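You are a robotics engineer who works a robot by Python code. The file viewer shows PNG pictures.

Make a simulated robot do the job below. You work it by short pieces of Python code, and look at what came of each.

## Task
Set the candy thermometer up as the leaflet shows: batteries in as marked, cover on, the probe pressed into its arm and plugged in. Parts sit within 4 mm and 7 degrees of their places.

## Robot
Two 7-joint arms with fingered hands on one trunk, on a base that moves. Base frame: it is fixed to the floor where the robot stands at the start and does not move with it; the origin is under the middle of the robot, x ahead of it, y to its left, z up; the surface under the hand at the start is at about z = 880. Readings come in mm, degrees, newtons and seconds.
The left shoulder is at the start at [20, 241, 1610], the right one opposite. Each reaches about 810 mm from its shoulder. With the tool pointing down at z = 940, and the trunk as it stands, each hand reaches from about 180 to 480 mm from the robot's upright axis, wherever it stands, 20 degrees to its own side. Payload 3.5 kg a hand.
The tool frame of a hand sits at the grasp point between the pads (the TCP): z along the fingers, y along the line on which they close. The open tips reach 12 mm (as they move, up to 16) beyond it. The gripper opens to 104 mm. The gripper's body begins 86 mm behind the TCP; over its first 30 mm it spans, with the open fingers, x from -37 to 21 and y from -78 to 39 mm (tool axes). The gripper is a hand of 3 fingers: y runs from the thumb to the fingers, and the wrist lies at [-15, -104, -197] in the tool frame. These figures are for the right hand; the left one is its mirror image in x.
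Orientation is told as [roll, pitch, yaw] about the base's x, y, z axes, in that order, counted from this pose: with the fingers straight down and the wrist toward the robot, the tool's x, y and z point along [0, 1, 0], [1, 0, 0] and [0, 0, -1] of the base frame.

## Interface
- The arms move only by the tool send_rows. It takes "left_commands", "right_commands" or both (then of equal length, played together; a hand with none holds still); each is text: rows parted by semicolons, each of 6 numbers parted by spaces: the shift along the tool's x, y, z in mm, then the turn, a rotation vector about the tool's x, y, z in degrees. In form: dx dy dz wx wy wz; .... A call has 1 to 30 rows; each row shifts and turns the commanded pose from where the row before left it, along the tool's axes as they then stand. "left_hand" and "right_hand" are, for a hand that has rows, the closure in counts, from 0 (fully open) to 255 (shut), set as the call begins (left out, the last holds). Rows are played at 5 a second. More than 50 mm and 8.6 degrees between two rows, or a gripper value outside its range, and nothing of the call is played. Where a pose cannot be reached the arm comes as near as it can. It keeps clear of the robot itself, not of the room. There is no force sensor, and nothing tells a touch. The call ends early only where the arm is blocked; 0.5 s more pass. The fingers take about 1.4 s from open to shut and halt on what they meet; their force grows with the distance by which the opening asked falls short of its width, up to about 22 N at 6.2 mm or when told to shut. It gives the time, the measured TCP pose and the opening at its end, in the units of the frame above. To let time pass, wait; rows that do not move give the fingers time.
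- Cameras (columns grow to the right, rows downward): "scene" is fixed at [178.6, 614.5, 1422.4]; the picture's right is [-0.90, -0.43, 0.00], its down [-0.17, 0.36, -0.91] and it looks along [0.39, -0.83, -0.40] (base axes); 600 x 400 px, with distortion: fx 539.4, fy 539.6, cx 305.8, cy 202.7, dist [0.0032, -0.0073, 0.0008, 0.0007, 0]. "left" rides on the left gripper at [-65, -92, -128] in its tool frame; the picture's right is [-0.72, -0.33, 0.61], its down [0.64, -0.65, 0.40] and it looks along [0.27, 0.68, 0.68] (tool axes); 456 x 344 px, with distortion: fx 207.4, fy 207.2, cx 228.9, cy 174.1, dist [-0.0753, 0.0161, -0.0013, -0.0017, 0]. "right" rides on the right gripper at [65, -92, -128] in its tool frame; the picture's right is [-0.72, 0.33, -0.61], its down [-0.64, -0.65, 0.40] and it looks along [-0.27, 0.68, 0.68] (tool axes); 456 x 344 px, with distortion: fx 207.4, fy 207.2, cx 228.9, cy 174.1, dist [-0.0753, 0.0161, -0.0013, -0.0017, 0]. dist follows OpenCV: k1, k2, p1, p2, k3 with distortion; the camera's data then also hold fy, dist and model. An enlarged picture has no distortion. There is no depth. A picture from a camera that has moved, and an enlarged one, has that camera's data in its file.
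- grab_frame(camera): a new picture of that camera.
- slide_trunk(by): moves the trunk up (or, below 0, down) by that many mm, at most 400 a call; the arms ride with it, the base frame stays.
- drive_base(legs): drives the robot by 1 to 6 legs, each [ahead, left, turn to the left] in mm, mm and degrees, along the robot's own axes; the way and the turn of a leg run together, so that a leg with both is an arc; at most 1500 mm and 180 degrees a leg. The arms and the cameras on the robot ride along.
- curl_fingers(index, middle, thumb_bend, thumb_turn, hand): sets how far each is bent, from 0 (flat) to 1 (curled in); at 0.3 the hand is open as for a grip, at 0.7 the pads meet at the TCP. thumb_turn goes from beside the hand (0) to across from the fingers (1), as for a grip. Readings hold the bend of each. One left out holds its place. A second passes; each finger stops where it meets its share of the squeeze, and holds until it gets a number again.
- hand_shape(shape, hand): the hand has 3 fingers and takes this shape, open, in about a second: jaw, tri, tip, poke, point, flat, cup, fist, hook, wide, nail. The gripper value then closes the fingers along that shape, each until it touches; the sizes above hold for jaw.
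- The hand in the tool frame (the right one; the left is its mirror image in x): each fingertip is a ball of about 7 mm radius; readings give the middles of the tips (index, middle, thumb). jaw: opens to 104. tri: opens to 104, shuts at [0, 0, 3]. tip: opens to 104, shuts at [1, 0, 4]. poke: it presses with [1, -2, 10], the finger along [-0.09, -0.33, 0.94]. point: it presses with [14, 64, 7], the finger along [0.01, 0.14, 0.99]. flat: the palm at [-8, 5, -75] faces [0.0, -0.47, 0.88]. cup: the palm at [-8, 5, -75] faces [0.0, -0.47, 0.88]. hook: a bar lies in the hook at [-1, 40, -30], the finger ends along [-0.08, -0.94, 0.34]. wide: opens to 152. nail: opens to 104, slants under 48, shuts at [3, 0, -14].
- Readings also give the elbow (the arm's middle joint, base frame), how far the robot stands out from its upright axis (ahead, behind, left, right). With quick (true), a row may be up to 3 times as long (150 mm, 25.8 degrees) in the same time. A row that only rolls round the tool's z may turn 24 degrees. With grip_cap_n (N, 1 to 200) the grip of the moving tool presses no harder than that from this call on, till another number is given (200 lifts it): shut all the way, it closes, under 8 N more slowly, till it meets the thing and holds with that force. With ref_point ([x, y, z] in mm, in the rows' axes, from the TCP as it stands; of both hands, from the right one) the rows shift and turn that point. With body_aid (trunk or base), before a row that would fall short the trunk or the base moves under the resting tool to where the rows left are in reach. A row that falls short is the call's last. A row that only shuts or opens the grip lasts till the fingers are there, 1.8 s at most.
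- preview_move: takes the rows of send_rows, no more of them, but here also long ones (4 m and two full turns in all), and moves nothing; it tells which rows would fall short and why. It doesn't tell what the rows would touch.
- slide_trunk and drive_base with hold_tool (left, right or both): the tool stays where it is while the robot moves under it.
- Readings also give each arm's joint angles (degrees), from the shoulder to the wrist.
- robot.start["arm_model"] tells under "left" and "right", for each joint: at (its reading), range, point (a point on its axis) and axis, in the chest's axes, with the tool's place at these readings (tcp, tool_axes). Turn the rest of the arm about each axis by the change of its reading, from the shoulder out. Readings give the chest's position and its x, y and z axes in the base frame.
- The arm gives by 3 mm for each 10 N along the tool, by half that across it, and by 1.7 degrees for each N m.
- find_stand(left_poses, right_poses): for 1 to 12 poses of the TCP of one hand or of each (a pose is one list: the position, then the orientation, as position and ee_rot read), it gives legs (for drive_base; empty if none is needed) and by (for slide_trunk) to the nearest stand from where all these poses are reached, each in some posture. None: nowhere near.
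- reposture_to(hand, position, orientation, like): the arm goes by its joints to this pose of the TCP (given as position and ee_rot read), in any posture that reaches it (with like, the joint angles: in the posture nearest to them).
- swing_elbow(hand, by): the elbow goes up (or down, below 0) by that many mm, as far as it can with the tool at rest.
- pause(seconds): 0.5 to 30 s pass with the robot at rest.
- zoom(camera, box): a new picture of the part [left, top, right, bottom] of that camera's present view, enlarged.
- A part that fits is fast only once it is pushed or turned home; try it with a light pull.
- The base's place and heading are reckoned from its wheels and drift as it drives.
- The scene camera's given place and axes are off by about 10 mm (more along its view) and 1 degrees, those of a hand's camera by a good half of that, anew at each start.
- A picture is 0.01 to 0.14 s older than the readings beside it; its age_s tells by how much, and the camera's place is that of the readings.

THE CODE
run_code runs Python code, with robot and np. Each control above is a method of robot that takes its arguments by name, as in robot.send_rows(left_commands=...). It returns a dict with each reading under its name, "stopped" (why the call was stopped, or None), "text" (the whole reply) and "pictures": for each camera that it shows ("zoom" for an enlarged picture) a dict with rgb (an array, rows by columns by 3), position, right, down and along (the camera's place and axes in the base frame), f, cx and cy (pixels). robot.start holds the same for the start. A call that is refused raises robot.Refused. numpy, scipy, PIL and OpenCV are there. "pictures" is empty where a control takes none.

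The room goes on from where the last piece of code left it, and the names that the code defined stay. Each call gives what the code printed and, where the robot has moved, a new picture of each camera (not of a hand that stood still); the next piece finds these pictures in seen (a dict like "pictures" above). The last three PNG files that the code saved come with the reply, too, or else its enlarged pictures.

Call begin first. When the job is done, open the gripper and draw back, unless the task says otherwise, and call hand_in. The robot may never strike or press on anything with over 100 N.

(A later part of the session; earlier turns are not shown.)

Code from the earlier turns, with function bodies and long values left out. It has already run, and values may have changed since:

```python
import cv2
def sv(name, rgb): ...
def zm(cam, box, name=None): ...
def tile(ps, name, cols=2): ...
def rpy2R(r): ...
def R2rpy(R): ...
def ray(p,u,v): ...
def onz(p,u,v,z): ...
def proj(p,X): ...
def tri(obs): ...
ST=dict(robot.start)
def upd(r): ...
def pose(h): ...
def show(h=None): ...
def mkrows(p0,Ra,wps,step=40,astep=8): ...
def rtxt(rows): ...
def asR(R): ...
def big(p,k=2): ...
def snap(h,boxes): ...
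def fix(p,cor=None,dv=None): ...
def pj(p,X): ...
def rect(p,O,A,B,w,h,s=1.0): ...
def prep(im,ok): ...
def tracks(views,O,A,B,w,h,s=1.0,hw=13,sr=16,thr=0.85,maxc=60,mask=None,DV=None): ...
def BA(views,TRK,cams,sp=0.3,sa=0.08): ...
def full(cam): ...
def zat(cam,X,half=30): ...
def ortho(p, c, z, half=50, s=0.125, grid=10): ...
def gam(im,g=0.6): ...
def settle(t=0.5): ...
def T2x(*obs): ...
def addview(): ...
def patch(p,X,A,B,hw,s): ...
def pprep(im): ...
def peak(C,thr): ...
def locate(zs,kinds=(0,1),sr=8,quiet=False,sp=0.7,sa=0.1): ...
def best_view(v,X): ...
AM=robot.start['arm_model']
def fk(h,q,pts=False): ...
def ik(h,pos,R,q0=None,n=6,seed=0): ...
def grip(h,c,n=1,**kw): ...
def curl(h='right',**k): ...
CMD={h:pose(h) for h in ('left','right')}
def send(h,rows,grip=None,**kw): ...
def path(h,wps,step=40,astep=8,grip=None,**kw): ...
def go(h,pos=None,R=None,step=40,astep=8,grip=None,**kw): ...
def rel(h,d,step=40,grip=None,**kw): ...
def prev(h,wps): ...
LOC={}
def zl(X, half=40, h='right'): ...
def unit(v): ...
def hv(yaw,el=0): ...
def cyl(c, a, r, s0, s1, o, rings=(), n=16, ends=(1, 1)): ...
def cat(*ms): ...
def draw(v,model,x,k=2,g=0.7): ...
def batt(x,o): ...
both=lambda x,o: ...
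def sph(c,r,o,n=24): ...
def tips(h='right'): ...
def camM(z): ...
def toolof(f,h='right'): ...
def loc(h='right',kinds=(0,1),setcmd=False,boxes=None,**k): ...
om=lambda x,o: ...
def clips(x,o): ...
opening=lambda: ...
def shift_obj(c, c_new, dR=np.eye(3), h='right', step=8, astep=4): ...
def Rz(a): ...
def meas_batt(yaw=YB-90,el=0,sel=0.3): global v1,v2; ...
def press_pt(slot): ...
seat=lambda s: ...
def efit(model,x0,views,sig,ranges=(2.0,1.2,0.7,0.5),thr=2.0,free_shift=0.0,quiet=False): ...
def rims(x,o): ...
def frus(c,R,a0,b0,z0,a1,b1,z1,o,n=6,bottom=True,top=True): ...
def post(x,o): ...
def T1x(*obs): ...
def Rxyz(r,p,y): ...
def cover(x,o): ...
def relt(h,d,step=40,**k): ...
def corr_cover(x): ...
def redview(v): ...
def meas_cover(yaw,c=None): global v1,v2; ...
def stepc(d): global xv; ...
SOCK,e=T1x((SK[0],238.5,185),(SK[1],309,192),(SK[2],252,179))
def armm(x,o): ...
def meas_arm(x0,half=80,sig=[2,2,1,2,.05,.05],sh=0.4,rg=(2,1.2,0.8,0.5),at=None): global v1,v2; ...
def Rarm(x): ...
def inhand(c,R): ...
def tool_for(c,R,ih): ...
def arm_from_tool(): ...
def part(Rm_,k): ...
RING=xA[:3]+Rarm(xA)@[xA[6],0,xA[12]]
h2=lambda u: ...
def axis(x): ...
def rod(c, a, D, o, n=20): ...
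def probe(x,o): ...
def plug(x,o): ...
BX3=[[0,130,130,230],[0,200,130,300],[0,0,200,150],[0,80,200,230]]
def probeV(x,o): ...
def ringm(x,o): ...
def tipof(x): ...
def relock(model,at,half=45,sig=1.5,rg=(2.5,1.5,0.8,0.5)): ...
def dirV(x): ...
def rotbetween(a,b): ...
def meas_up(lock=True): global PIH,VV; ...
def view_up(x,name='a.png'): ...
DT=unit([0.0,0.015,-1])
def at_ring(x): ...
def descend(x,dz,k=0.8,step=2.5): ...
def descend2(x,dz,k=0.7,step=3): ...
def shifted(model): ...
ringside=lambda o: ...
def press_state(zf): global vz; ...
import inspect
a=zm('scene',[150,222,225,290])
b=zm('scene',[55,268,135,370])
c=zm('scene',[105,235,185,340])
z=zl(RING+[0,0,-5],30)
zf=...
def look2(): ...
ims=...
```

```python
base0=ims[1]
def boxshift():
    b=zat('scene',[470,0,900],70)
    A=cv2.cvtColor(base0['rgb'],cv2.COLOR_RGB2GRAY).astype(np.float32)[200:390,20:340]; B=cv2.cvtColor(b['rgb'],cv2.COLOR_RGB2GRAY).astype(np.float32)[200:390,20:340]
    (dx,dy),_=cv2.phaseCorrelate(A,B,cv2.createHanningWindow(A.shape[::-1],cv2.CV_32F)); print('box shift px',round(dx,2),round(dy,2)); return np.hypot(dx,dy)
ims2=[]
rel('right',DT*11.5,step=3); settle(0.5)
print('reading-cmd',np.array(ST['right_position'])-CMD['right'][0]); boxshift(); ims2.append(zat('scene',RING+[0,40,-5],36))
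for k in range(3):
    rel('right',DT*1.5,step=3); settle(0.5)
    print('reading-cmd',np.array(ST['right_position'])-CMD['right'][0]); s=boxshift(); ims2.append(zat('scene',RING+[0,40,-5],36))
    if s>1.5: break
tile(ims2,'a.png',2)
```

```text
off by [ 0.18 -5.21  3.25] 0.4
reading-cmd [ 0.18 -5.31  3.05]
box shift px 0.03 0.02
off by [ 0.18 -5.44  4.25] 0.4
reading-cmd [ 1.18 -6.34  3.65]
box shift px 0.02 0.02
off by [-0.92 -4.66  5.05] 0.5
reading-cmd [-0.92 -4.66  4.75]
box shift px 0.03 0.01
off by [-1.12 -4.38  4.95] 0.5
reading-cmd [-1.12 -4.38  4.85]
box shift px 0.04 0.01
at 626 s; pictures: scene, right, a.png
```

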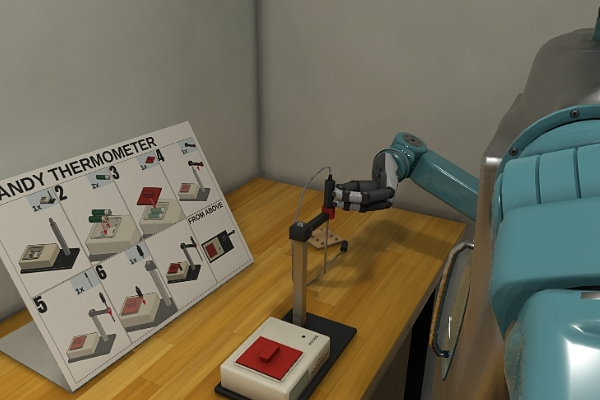

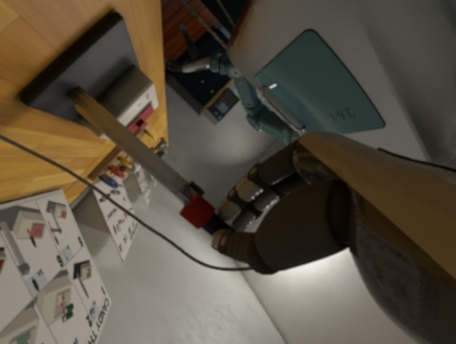

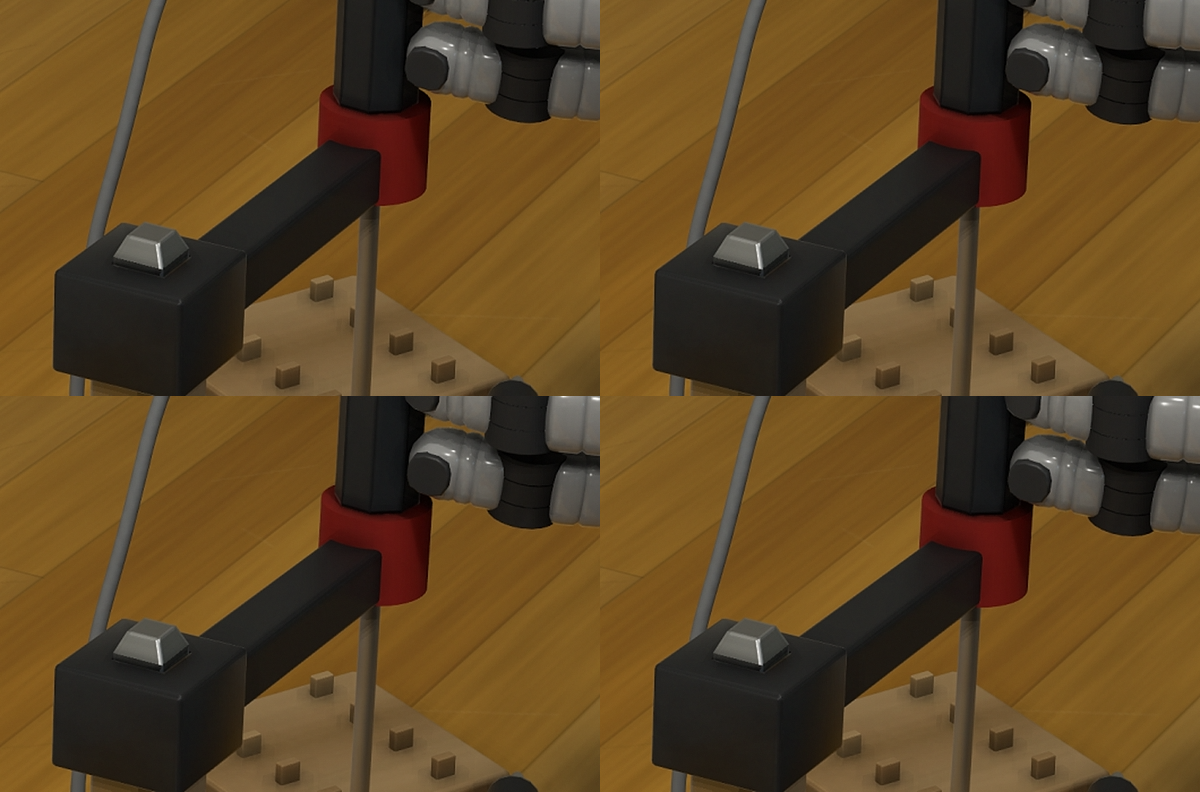

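```python
rel('right',-DT*6,step=3); settle(0.5)
print('reading-cmd',np.array(ST['right_position'])-CMD['right'][0])
i0=zat('scene',RING+[0,20,10],45)
grip('right',195); i1=zat('scene',RING+[0,20,10],45)
grip('right',150); i2=zat('scene',RING+[0,20,10],45)
tile([i0,i1,i2],'a.png',2)
```

```text
reading-cmd [ 1.08 -4.09  2.65]
195 24.2 [[5.5, 18.9, 4.2], [-10.7, 18.6, 3.8], [0.2, -21.1, 3.5]] [0.6, 0.61, 0.6, 1.0]
150 41.1 [[6.4, 28.4, 4.2], [-10.6, 28.6, 3.7], [0.6, -28.5, 2.7]] [0.53, 0.54, 0.55, 1.0]
at 630 s; pictures: scene, right, a.png
```

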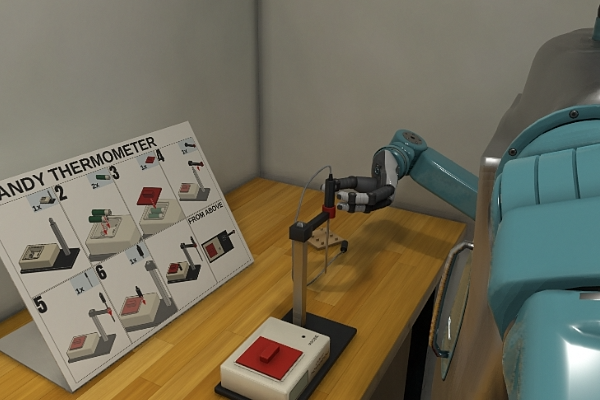

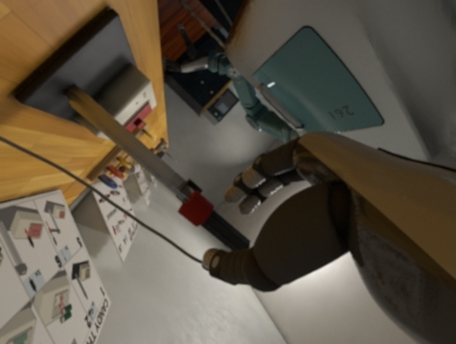

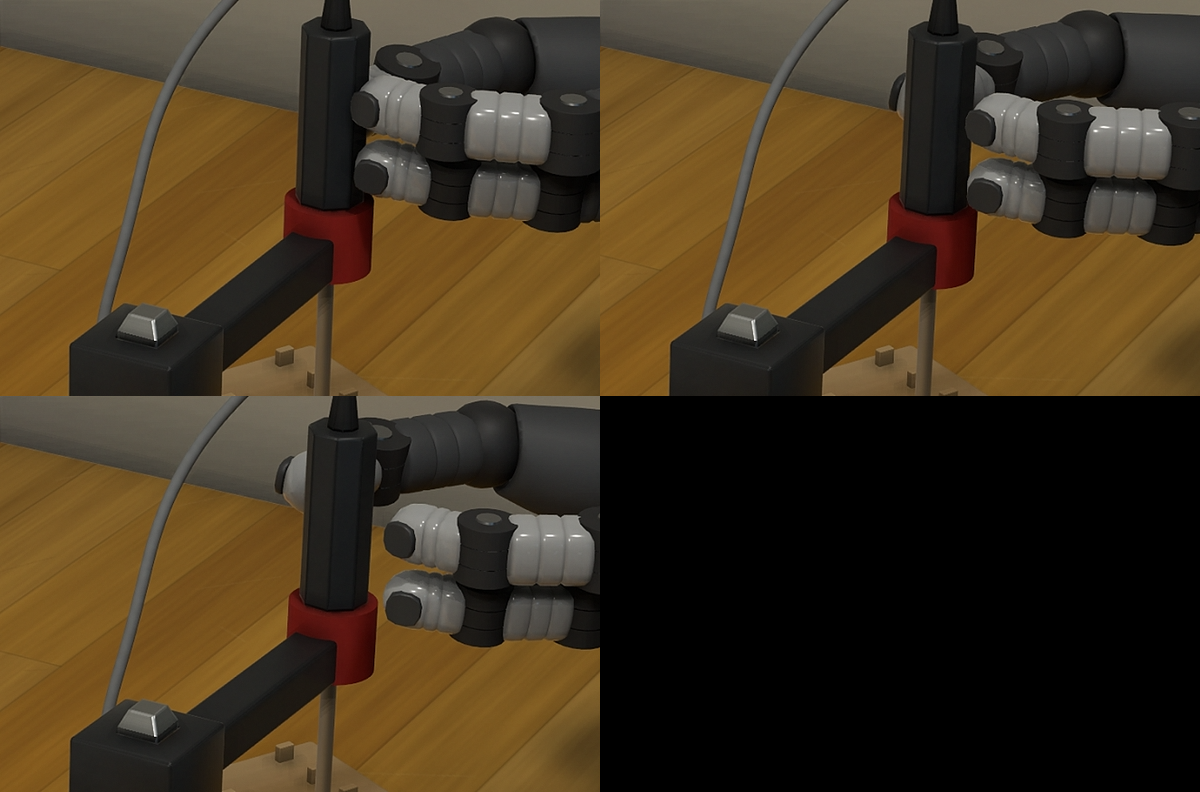

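```python
relt('right',[0,0,-40],step=12)
rel('right',[0,0,52],step=20); settle(0.5)
loc(setcmd=True,boxes=BX3)
z=zl(RING,25); sv('b.png',gam(big(z,2),0.5)); print(z['position'])
zp=zat('scene',[520,-300,887],38); zq=zat('scene',[520,-200,950],110)
tile([zp,zq],'a.png',1)
```

```text
loc [ 445.69 -159.79 1135.97] [-90.65   1.51 139.87] dv [-0.03  0.38  1.16] true-cmd [ 3.38 -0.15  3.26] [ 0.16  0.38 -0.09]
[ 429.13 -312.26 1066.66]
at 633 s; pictures: scene, right, b.png, a.png
```

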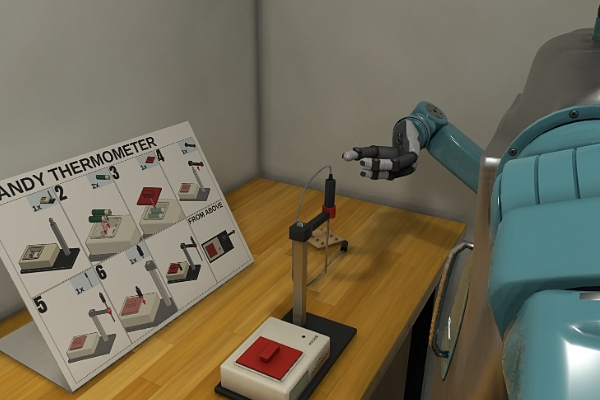

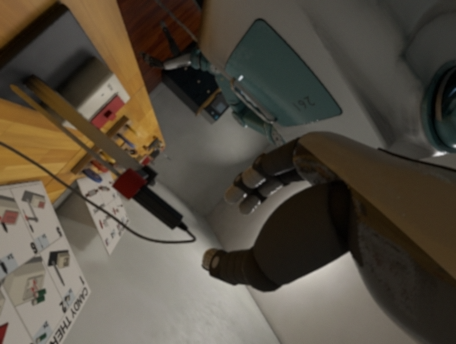

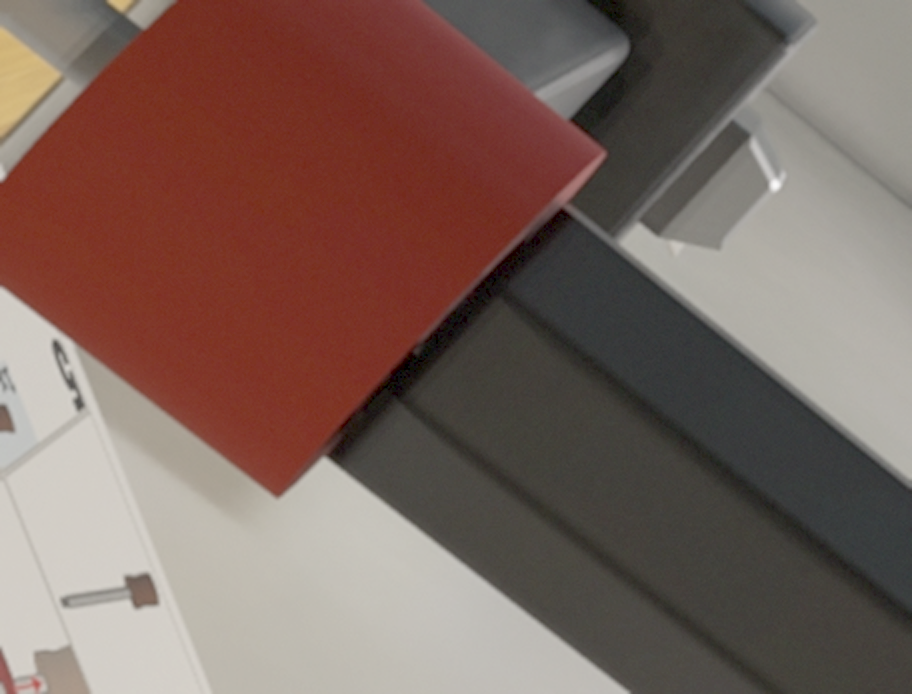

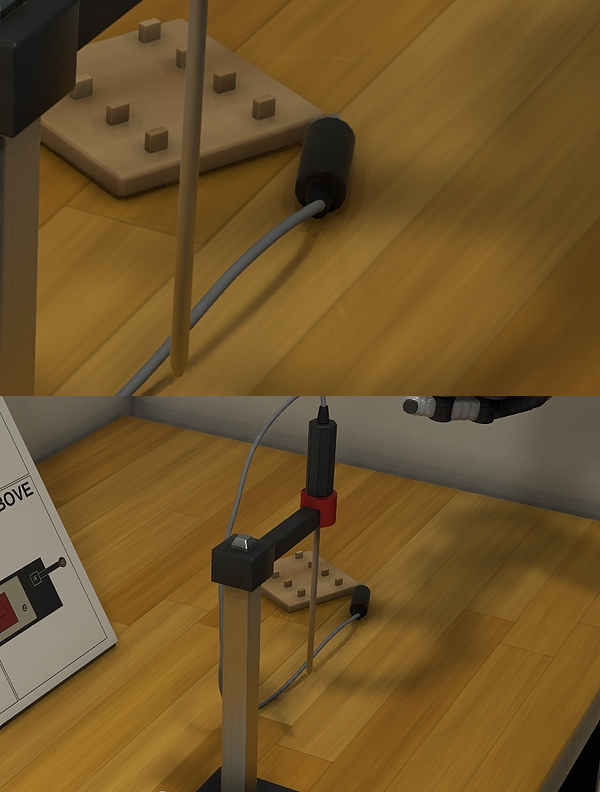

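```python
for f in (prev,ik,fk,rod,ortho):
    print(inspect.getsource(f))
show('right')
def Rup(h,t=0):
    z=hv(h,-t); x=hv(h,90-t); return np.stack([x,np.cross(z,x),z],1)
print(R2rpy(Rup(55,10)))
wps=[([420,-250,1130],None),([420,-290,1100],rpy2R([0,0,140])),([430,-300,1080],rpy2R([0,0,80])),([470,-310,1040],rpy2R([0,0,20]))]
print(prev('right',wps))
for h in (45,55,65,75):
    for t in (0,10):
        r=robot.find_stand(right_poses=[list(SOCK+[0,0,21])+list(R2rpy(Rup(h,t))),list(SOCK+[0,0,60])+list(R2rpy(Rup(h,t)))]); print(h,t,r['text'][:200])
```

```text
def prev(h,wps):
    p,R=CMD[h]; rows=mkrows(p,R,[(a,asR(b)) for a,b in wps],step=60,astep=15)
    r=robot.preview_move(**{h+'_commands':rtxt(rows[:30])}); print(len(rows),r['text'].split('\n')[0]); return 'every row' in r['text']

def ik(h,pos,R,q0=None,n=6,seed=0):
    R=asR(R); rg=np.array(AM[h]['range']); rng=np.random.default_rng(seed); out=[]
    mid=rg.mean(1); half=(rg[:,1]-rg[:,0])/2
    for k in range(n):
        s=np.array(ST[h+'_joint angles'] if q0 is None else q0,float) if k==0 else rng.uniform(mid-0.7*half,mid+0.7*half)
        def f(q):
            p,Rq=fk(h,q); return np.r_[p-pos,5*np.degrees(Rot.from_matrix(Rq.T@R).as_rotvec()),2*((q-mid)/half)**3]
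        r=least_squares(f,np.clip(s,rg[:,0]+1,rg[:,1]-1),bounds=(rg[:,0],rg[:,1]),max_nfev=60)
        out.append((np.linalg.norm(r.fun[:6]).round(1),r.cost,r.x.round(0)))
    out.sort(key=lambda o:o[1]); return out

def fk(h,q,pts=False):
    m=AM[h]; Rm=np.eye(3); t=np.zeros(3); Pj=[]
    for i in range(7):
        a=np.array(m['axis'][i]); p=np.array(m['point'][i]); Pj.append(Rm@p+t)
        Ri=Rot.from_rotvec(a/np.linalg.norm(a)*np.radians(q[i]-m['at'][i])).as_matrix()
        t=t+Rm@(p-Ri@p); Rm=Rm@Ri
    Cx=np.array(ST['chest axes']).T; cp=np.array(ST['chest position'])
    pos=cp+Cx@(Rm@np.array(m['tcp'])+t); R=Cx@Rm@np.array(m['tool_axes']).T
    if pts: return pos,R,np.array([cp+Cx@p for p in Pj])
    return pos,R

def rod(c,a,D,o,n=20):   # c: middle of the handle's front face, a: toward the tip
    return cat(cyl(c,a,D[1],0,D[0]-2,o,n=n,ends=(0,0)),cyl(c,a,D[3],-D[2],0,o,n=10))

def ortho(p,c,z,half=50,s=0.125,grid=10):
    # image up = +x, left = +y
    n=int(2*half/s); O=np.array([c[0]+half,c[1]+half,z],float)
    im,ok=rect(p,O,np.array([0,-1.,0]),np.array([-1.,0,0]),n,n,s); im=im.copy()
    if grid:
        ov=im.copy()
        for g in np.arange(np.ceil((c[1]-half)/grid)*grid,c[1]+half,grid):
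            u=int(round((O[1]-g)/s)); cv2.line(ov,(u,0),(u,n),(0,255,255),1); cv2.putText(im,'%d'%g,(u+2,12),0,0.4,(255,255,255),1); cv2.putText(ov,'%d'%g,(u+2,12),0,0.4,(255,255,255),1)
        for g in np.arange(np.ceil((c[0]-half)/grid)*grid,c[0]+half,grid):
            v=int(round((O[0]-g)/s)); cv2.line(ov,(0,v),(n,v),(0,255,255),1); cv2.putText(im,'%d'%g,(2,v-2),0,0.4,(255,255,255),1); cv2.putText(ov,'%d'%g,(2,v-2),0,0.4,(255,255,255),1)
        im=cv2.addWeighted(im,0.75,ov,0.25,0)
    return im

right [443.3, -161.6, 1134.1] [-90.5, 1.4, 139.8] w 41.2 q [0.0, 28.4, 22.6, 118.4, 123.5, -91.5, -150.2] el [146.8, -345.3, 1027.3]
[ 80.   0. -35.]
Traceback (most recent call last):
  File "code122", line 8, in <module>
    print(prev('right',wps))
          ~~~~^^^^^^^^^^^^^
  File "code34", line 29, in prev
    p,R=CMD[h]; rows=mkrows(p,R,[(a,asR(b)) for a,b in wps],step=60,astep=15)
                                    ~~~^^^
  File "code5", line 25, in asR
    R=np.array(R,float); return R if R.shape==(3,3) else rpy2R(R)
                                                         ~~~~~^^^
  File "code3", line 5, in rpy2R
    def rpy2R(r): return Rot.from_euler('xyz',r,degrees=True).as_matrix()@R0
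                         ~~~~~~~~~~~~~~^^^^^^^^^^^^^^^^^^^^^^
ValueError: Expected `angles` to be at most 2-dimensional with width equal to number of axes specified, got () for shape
at 633 s; pictures: none, as the robot has not moved
```

```python
wps=[([420,-250,1130],CMD['right'][1]),([420,-290,1100],rpy2R([0,0,140])),([430,-300,1080],rpy2R([0,0,80])),([470,-310,1040],rpy2R([0,0,20]))]
print(prev('right',wps))
print(AM['right']['range'])
for h in (45,55,65,75):
    for t in (0,10):
        r=robot.find_stand(right_poses=[[float(v) for v in list(SOCK+[0,0,dz])+list(R2rpy(Rup(h,t)))] for dz in (21,60)]); print(h,t,r['text'][:200])
        o=ik('right',SOCK+[0,0,21],Rup(h,t),n=4)[0]; print('   ',o, fk('right',o[2],True)[2][[3,5]].round(0).tolist())
```

```text
17 every row is in reach
True
[[-66.0, 170.0], [-23.0, 147.0], [-147.0, 147.0], [2.0, 144.0], [-164.0, 164.0], [-115.0, 115.0], [-172.0, 172.0]]
45 0 legs: [[-75.0, 0.0, 0.0]]
by: 0.0
    (np.float64(0.0), np.float64(0.17300735975155512), array([ -1.,  22., -67., 106.,  90.,  61.,   8.])) [[126.0, -279.0, 998.0], [228.0, -25.0, 939.0]]
45 10 legs: []
by: 100.0
    (np.float64(0.0), np.float64(0.3031824765449555), array([  0.,  24., -68., 114., 104.,  63., -10.])) [[131.0, -289.0, 1001.0], [228.0, -28.0, 973.0]]
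55 0 legs: []
by: 0.0
    (np.float64(0.0), np.float64(0.14106635135823542), array([  1.,  29., -67., 108.,  91.,  51.,  12.])) [[137.0, -314.0, 1010.0], [239.0, -65.0, 934.0]]
55 10 legs: []
by: 0.0
    (np.float64(0.0), np.float64(0.31390063949850094), array([  2.,  31., -68., 116., 107.,  53.,  -8.])) [[142.0, -323.0, 1015.0], [238.0, -64.0, 968.0]]
65 0 legs: []
by: 0.0
    (np.float64(0.0), np.float64(0.11159804592334321), array([  1.,  33., -63., 109.,  87.,  38.,  19.])) [[139.0, -333.0, 1020.0], [258.0, -95.0, 934.0]]
65 10 legs: []
by: 0.0
    (np.float64(0.0), np.float64(0.32953191780448826), array([  5.,  37., -67., 117., 110.,  41.,  -6.])) [[156.0, -351.0, 1031.0], [258.0, -98.0, 968.0]]
75 0 legs: []
by: 0.0
    (np.float64(0.0), np.float64(0.08223396649608869), array([  6.,  38., -64., 109.,  81.,  30.,  31.])) [[162.0, -356.0, 1034.0], [284.0, -123.0, 937.0]]
75 10 legs: []
by: 0.0
    (np.float64(0.0), np.float64(0.21689761928330045), array([-17.,  21., -31., 116.,  21.,  -6.,  69.])) [[60.0, -285.0, 1011.0], [285.0, -123.0, 968.0]]
at 633 s; pictures: scene
```

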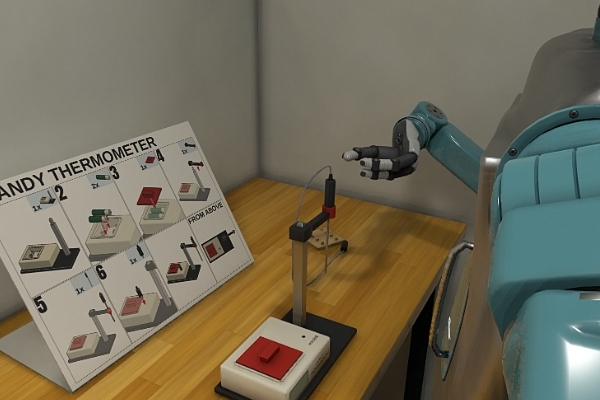

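```python
path('right',wps,step=30,astep=7); settle(0.5); show('right')
loc(setcmd=True)
zr=zl([520,-310,887],50); zs_=zat('scene',[520,-300,887],30)
sv('a.png',gam(big(zr,2),0.7)); sv('b.png',gam(big(zs_,2),0.7))
```

```text
off by [-3.9 -4.  -0.7] 0.4
right [466.5, -313.8, 1039.3] [-0.2, -0.5, 20.3] w 41.2 q [34.7, 100.4, -47.2, 130.8, 70.9, -36.5, 24.2] el [141.2, -492.3, 1324.4]
loc [ 467.51 -312.85 1039.66] [-0.16 -0.41 20.21] dv [0.55 0.43 1.52] true-cmd [-2.49 -2.85 -0.34] [-0.01 -0.44  0.21]
at 642 s; pictures: scene, right, a.png, b.png
```

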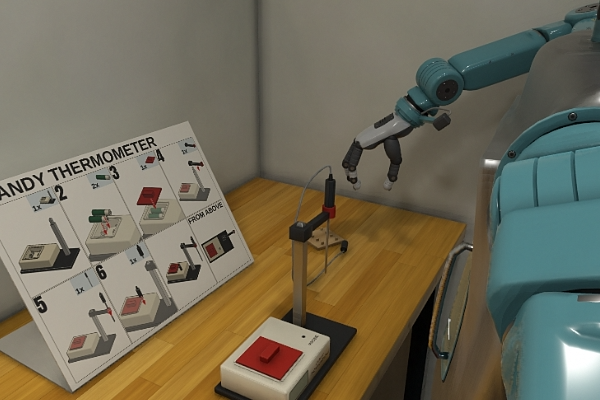

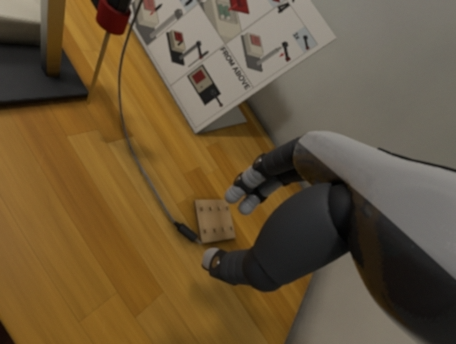

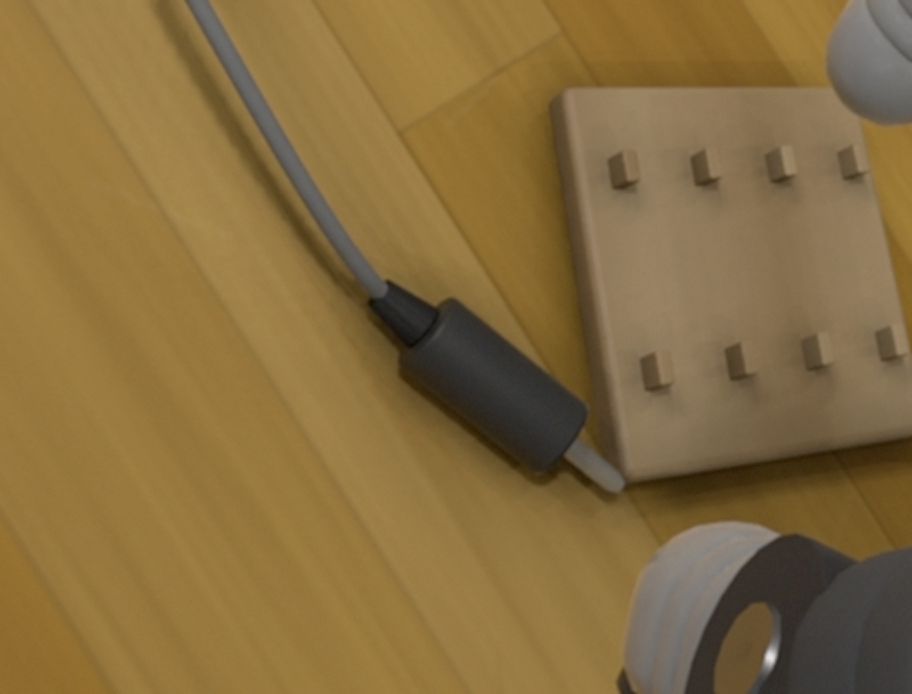

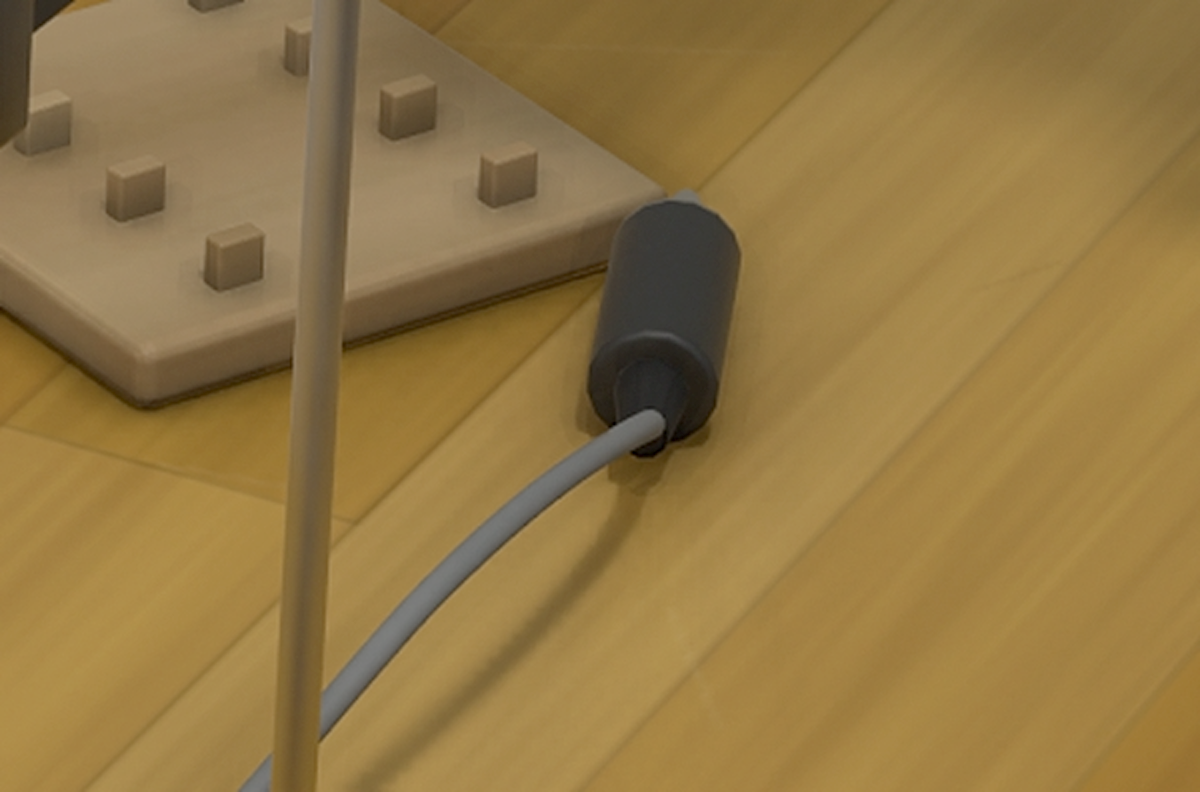

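```python
h2=lambda u:(u+.5)/2-.5
Ft=onz(zr,h2(568),h2(448),888.3); Tp=onz(zr,h2(622),h2(488),888.3); Bk=onz(zr,h2(425),h2(328),888.3)
print(Ft,Tp,Bk); d=Tp-Bk; yw=np.degrees(np.arctan2(d[1],d[0]))
xg=efit(plug,[*Ft,yw,0],[zr,zs_],[3,3,2,5,3],ranges=(2,1.2,0.7),free_shift=0.3)
tile([draw(zr,plug,xg,1),draw(zs_,plug,xg,1)],'a.png',2)
sv('b.png',gam(ortho(zr,xg[:2]+[10,10],888,half=45),0.7))
```

```text
[ 525.18 -334.32  888.3 ] [ 529.25 -345.65  888.3 ] [ 516.21 -303.58  888.3 ]
fit [ 525.27 -332.36  887.53  -72.26   -0.54] n [44, 40] med mm 0.07 sd [0.27 0.32 0.37 0.14 0.26] ('shift', array([-0.04, -0.08,  0.1 , -0.02]))
at 642 s; pictures: a.png, b.png
```

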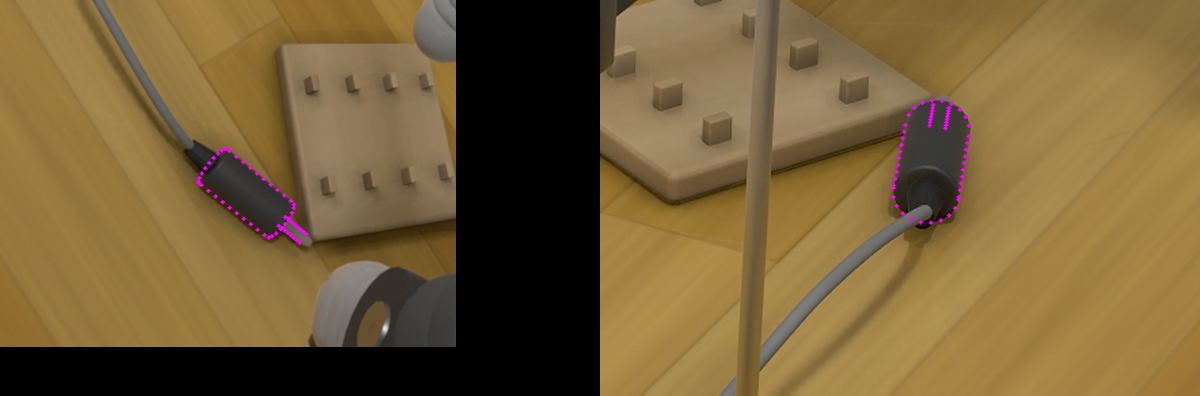

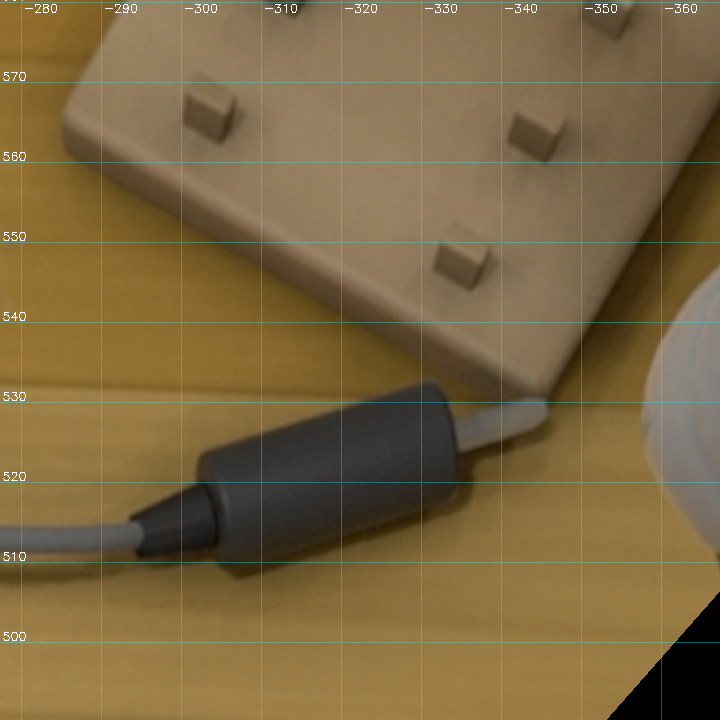

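```python
ax=hv(xg[3]); Rg=rpy2R([0,0,xg[3]+90]); print(Rg.round(2))
def gpos(xg,s,z): 
    R=rpy2R([0,0,xg[3]+90]); p=np.array(xg[:3])-hv(xg[3])*s-R[:,1]*1.3; p[2]=z; return p,R
pg,Rg=gpos(xg,25,893)
go('right',pg+[0,0,60],Rg,step=30,grip=195); go('right',pg+[0,0,22],Rg,step=12); settle(0.5); show('right')
loc(setcmd=True)
zr=zl(xg[:3]-ax*15,45); zs_=zat('scene',[520,-310,895],30)
xg=efit(plug,xg,[zr,zs_],[1,1,0.5,2,1],ranges=(1.2,0.7),free_shift=0.3)
m=lambda x,o: cat(plug(x,o),tips()(x,o))
tile([draw(zr,m,xg,1),draw(zs_,m,xg,1)],'a.png',2); print(ST['right_fingertips'])
```

```text
[[-0.3   0.95  0.  ]
 [ 0.95  0.3   0.  ]
 [ 0.    0.   -1.  ]]
right [513.9, -308.8, 914.8] [0.1, 0.1, 17.8] w 22.6 q [28.1, 77.8, -51.1, 113.1, 51.3, -36.3, 27.5] el [191.3, -481.0, 1213.7]
loc [ 515.18 -308.44  915.11] [ 0.09  0.12 17.74] dv [ 0.4  -0.25 -0.3 ] true-cmd [-1.24  0.51  0.11] [0.05 0.14 0.01]
fit [ 525.06 -332.08  887.71  -72.27   -0.72] n [24, 40] med mm 0.07 sd [0.26 0.31 0.29 0.15 0.26] ('shift', array([ 0.13, -0.07,  0.01,  0.08]))
[[6.5, 19.4, 3.4], [-10.7, 19.2, 4.6], [-0.3, -19.5, 3.4]]
at 645 s; pictures: scene, right, a.png
```

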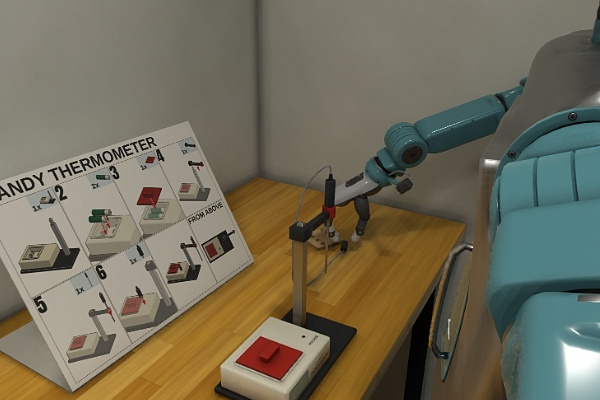

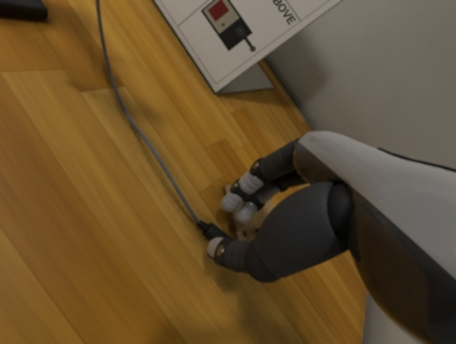

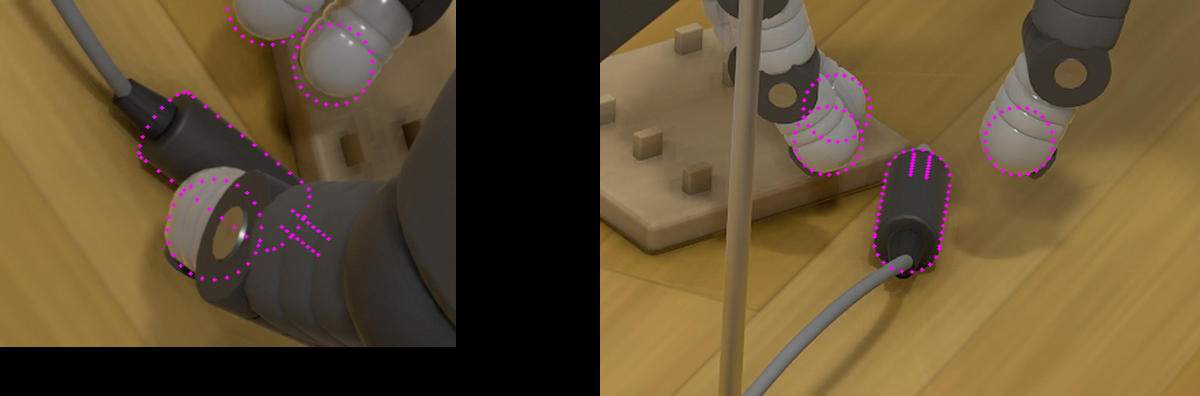

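```python
grip('right',204)
pg,Rg=gpos(xg,24.5,893); pg=pg-Rg[:,1]*0.5
go('right',pg+[0,0,8],Rg,step=8); settle(0.5); loc(setcmd=True)
i0=zat('scene',[520,-310,895],30)
go('right',pg,Rg,step=4); settle(0.5); loc()
i1=zat('scene',[520,-310,895],30); i2=zl(xg[:3]-ax*15,45)
tile([gam(i['rgb'],0.7) for i in (i0,i1,i2)],'a.png',2)
```

```text
204 19.9 [[5.9, 18.3, 3.7], [-11.0, 18.5, 4.2], [-0.2, -18.0, 3.1]] [0.62, 0.62, 0.62, 1.0]
loc [ 516.53 -309.42  900.83] [ 0.07  0.11 17.74] dv [ 0.02 -0.18 -0.63] true-cmd [ 0.65 -0.12 -0.17] [0.03 0.12 0.01]
loc [ 516.7  -309.93  892.47] [ 0.09  0.04 17.75] dv [ 0.36  0.18 -0.25] true-cmd [ 0.82 -0.64 -0.53] [0.08 0.07 0.02]
at 649 s; pictures: scene, right, a.png
```

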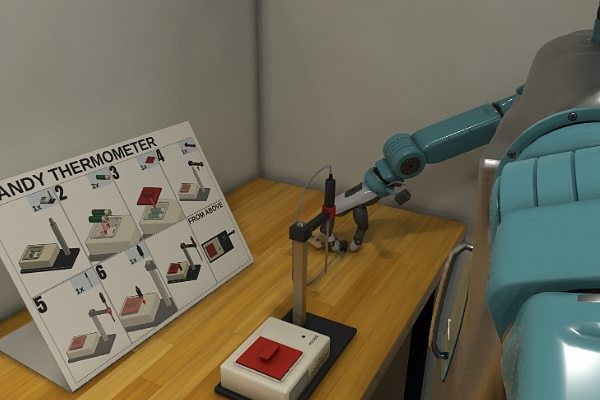

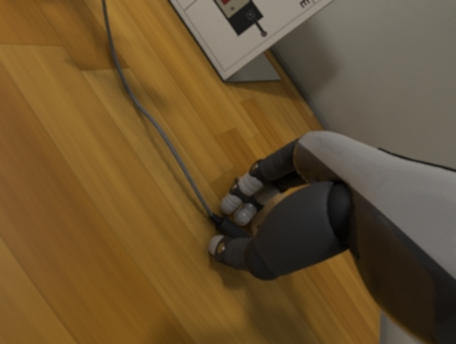

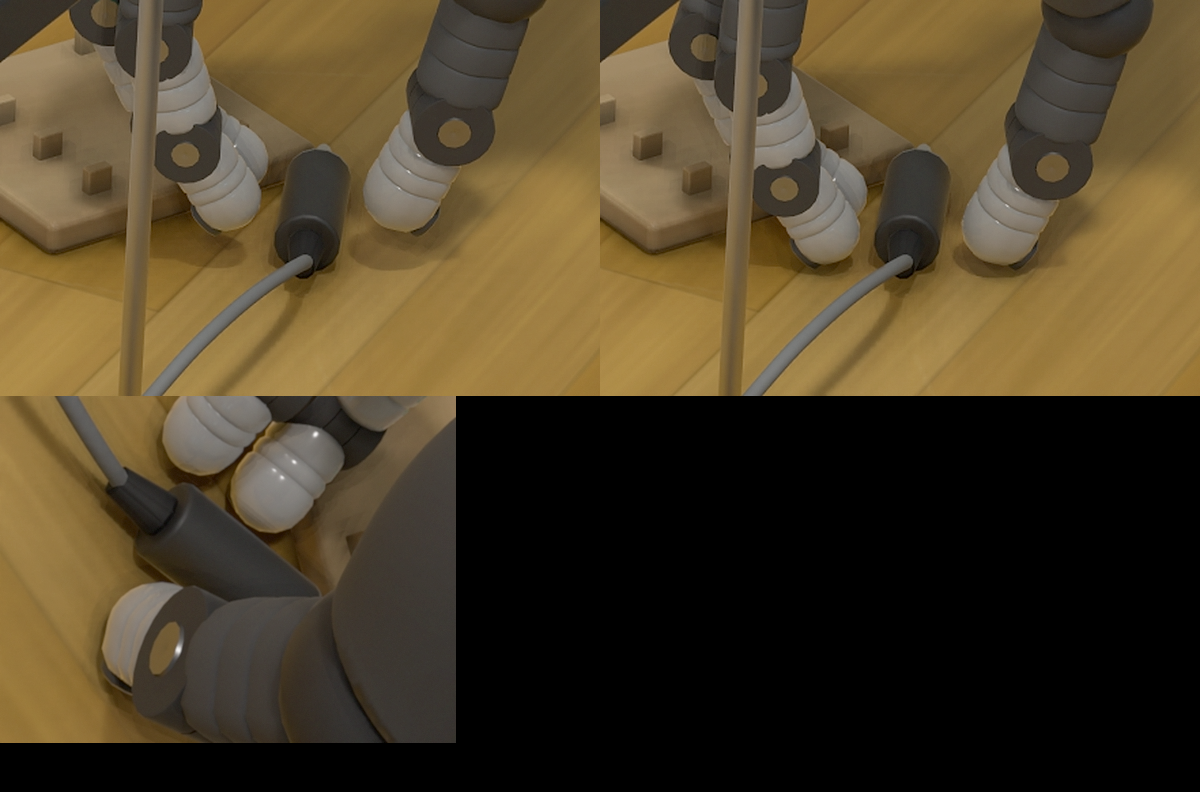

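```python
grip('right',212)
rel('right',ax*2.2+[0,0,0.2],step=2); settle(0.5); loc()
print('s',(np.array(xg[:3])-LOC['right']['tp'])@ax)
i0=zat('scene',[520,-310,895],30); j0=zl(xg[:3]-ax*15,45)
grip('right',255,n=3,grip_cap_n=6); settle(0.5); loc()
i1=zat('scene',[520,-310,895],30); j1=zl(xg[:3]-ax*15,45)
tile([gam(i['rgb'],0.7) for i in (i0,j0,i1,j1)],'a.png',2)
```

```text
212 17.1 [[5.8, 15.1, 3.6], [-10.7, 15.8, 3.8], [0.2, -15.0, 3.6]] [0.64, 0.63, 0.64, 1.0]
loc [ 517.92 -310.72  892.76] [ 0.09  0.08 17.76] dv [-0.94  0.4   0.1 ] true-cmd [ 1.37  0.66 -0.44] [0.06 0.11 0.03]
s 22.51551887153412
255 9.5 [[6.3, 10.9, 3.5], [-11.2, 10.9, 4.5], [-0.4, -12.5, 3.4]] [0.67, 0.67, 0.66, 1.0]
loc [ 517.96 -310.71  892.59] [ 0.08  0.08 17.75] dv [-0.99  0.47  0.02] true-cmd [ 1.41  0.68 -0.61] [0.05 0.11 0.02]
at 654 s; pictures: scene, right, a.png
```

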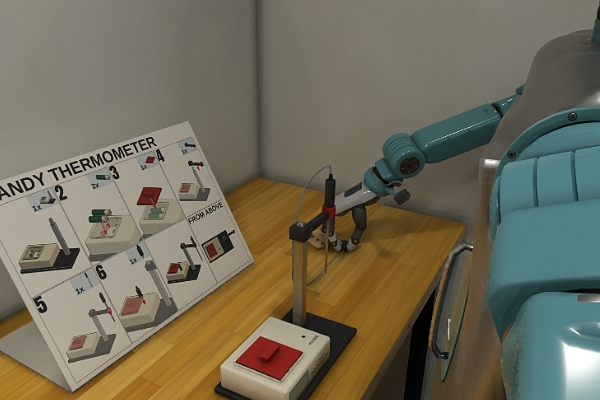

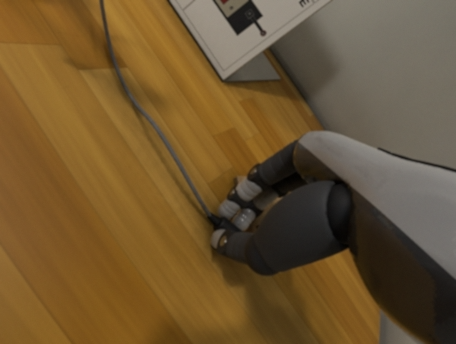

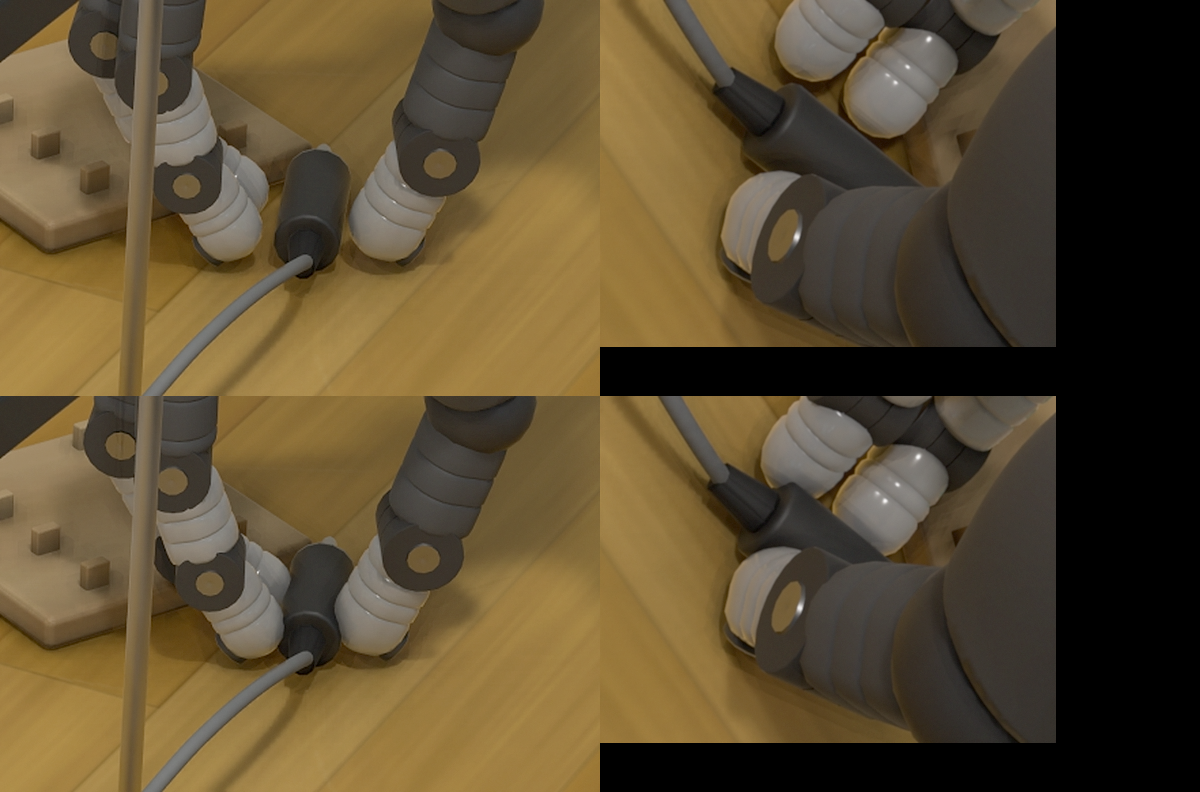

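```python
grip('right',255,n=3,grip_cap_n=16)
i0=zat('scene',[520,-310,895],30)
rel('right',[-3,2,12],step=4); rel('right',[-25,5,40],step=12); settle(0.5); show('right')
loc(setcmd=True); tp,tR=LOC['right']['tp'],LOC['right']['tR']
i1=zat('scene',tp,30); j1=zl(tp,45)
tile([gam(i['rgb'],0.7) for i in (i0,i1,j1)],'a.png',2); print(ST['right_fingertips'])
```

```text
255 7.4 [[4.8, 10.0, 4.6], [-11.6, 11.1, 4.5], [0.1, -11.5, 2.3]] [0.67, 0.67, 0.66, 1.0]
right [488.6, -305.2, 943.9] [0.1, 0.2, 17.8] w 7.6 q [25.9, 85.3, -49.6, 121.7, 49.9, -36.0, 33.8] el [173.6, -488.2, 1247.8]
loc [ 488.27 -304.63  944.08] [ 0.11  0.14 17.75] dv [-1.75 -0.09  0.94] true-cmd [-0.28 -0.25 -1.12] [0.06 0.17 0.02]
[[6.7, 8.6, 4.2], [-11.6, 11.1, 4.5], [-1.7, -13.2, 3.0]]
at 658 s; pictures: scene, right, a.png
```

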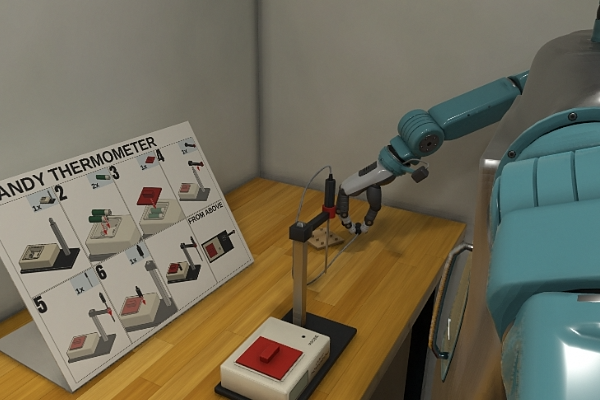

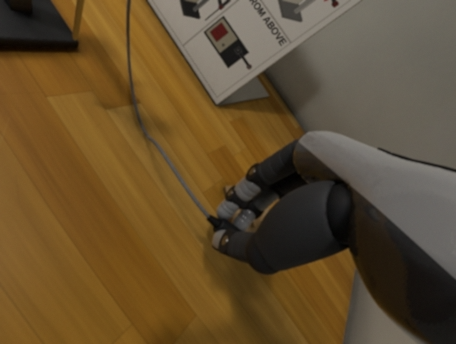

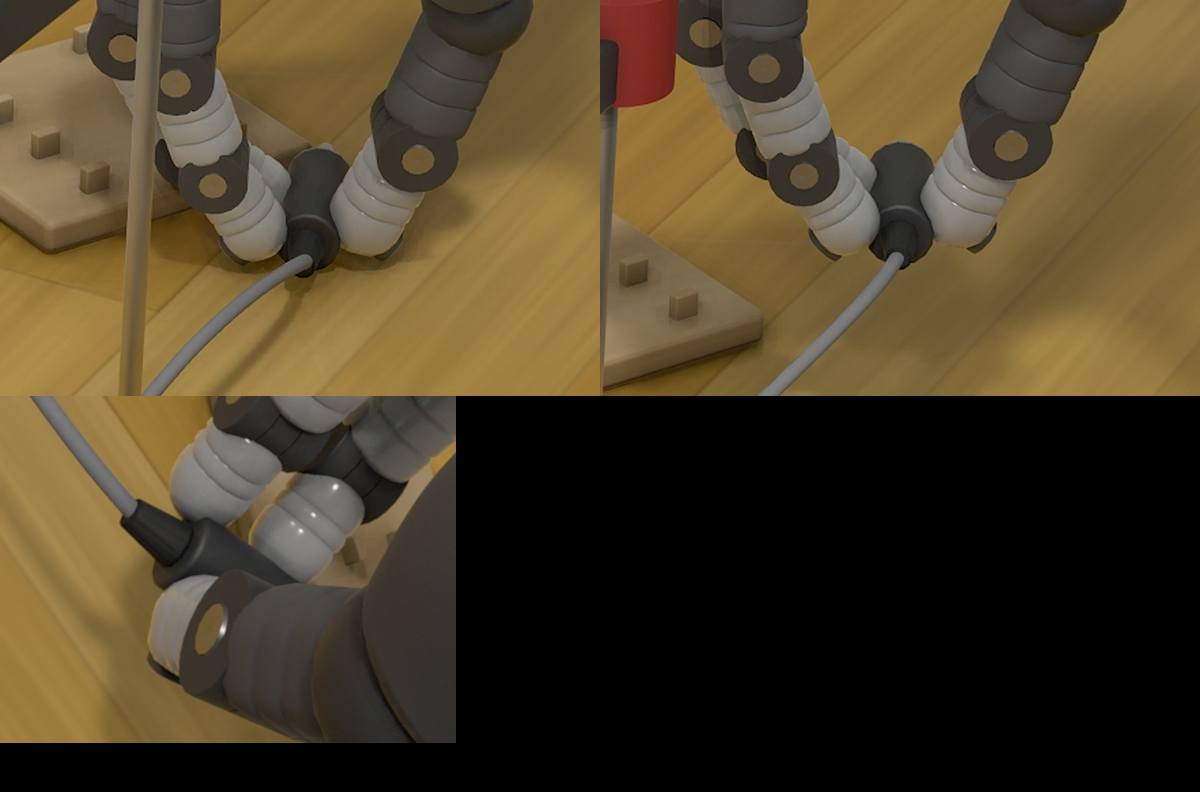

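```python
def plug_meas(x0,hs=30,hr=45):
    global i1,j1
    c=np.array(x0[:3])-hv(x0[3],x0[4])*15
    i1=zat('scene',c,hs); j1=zl(c,hr)
    x=efit(plug,x0,[j1,i1],[2,2,2,6,4],ranges=(2,1.2,0.7),free_shift=0.3)
    tp,tR=LOC['right']['tp'],LOC['right']['tR']; print('in hand',tR.T@(x[:3]-tp),tR.T@hv(x[3],x[4]))
    return x
x0=[*(tp+tR@[-22.5,2.5,4.5]),-68,-2]
x1=plug_meas(x0); ims=[draw(i1,plug,x1,1),draw(j1,plug,x1,1)]
settle(4); print(ST['right_fingertips'])
x2=plug_meas(x1); ims+=[draw(i1,plug,x2,1),draw(j1,plug,x2,1)]
tile(ims,'a.png',2)
```

```text
fit [ 499.13 -325.77  937.44  -63.02   -2.1 ] n [23, 38] med mm 0.18 sd [0.29 0.34 0.35 0.17 0.34] ('shift', array([-0.14,  0.11, -0.11, -0.09]))
in hand [-23.45   3.92   6.58] [-0.99  0.16  0.03]
[[6.2, 9.4, 4.3], [-10.3, 9.7, 3.9], [-0.5, -11.7, 3.0]]
fit [ 499.23 -325.98  939.07  -63.64    1.58] n [21, 33] med mm 0.2 sd [0.32 0.38 0.39 0.15 0.36] ('shift', array([ 0.12,  0.05, -0.13,  0.14]))
in hand [-23.69   3.94   4.95] [-0.99  0.15 -0.03]
at 662 s; pictures: scene, a.png
```

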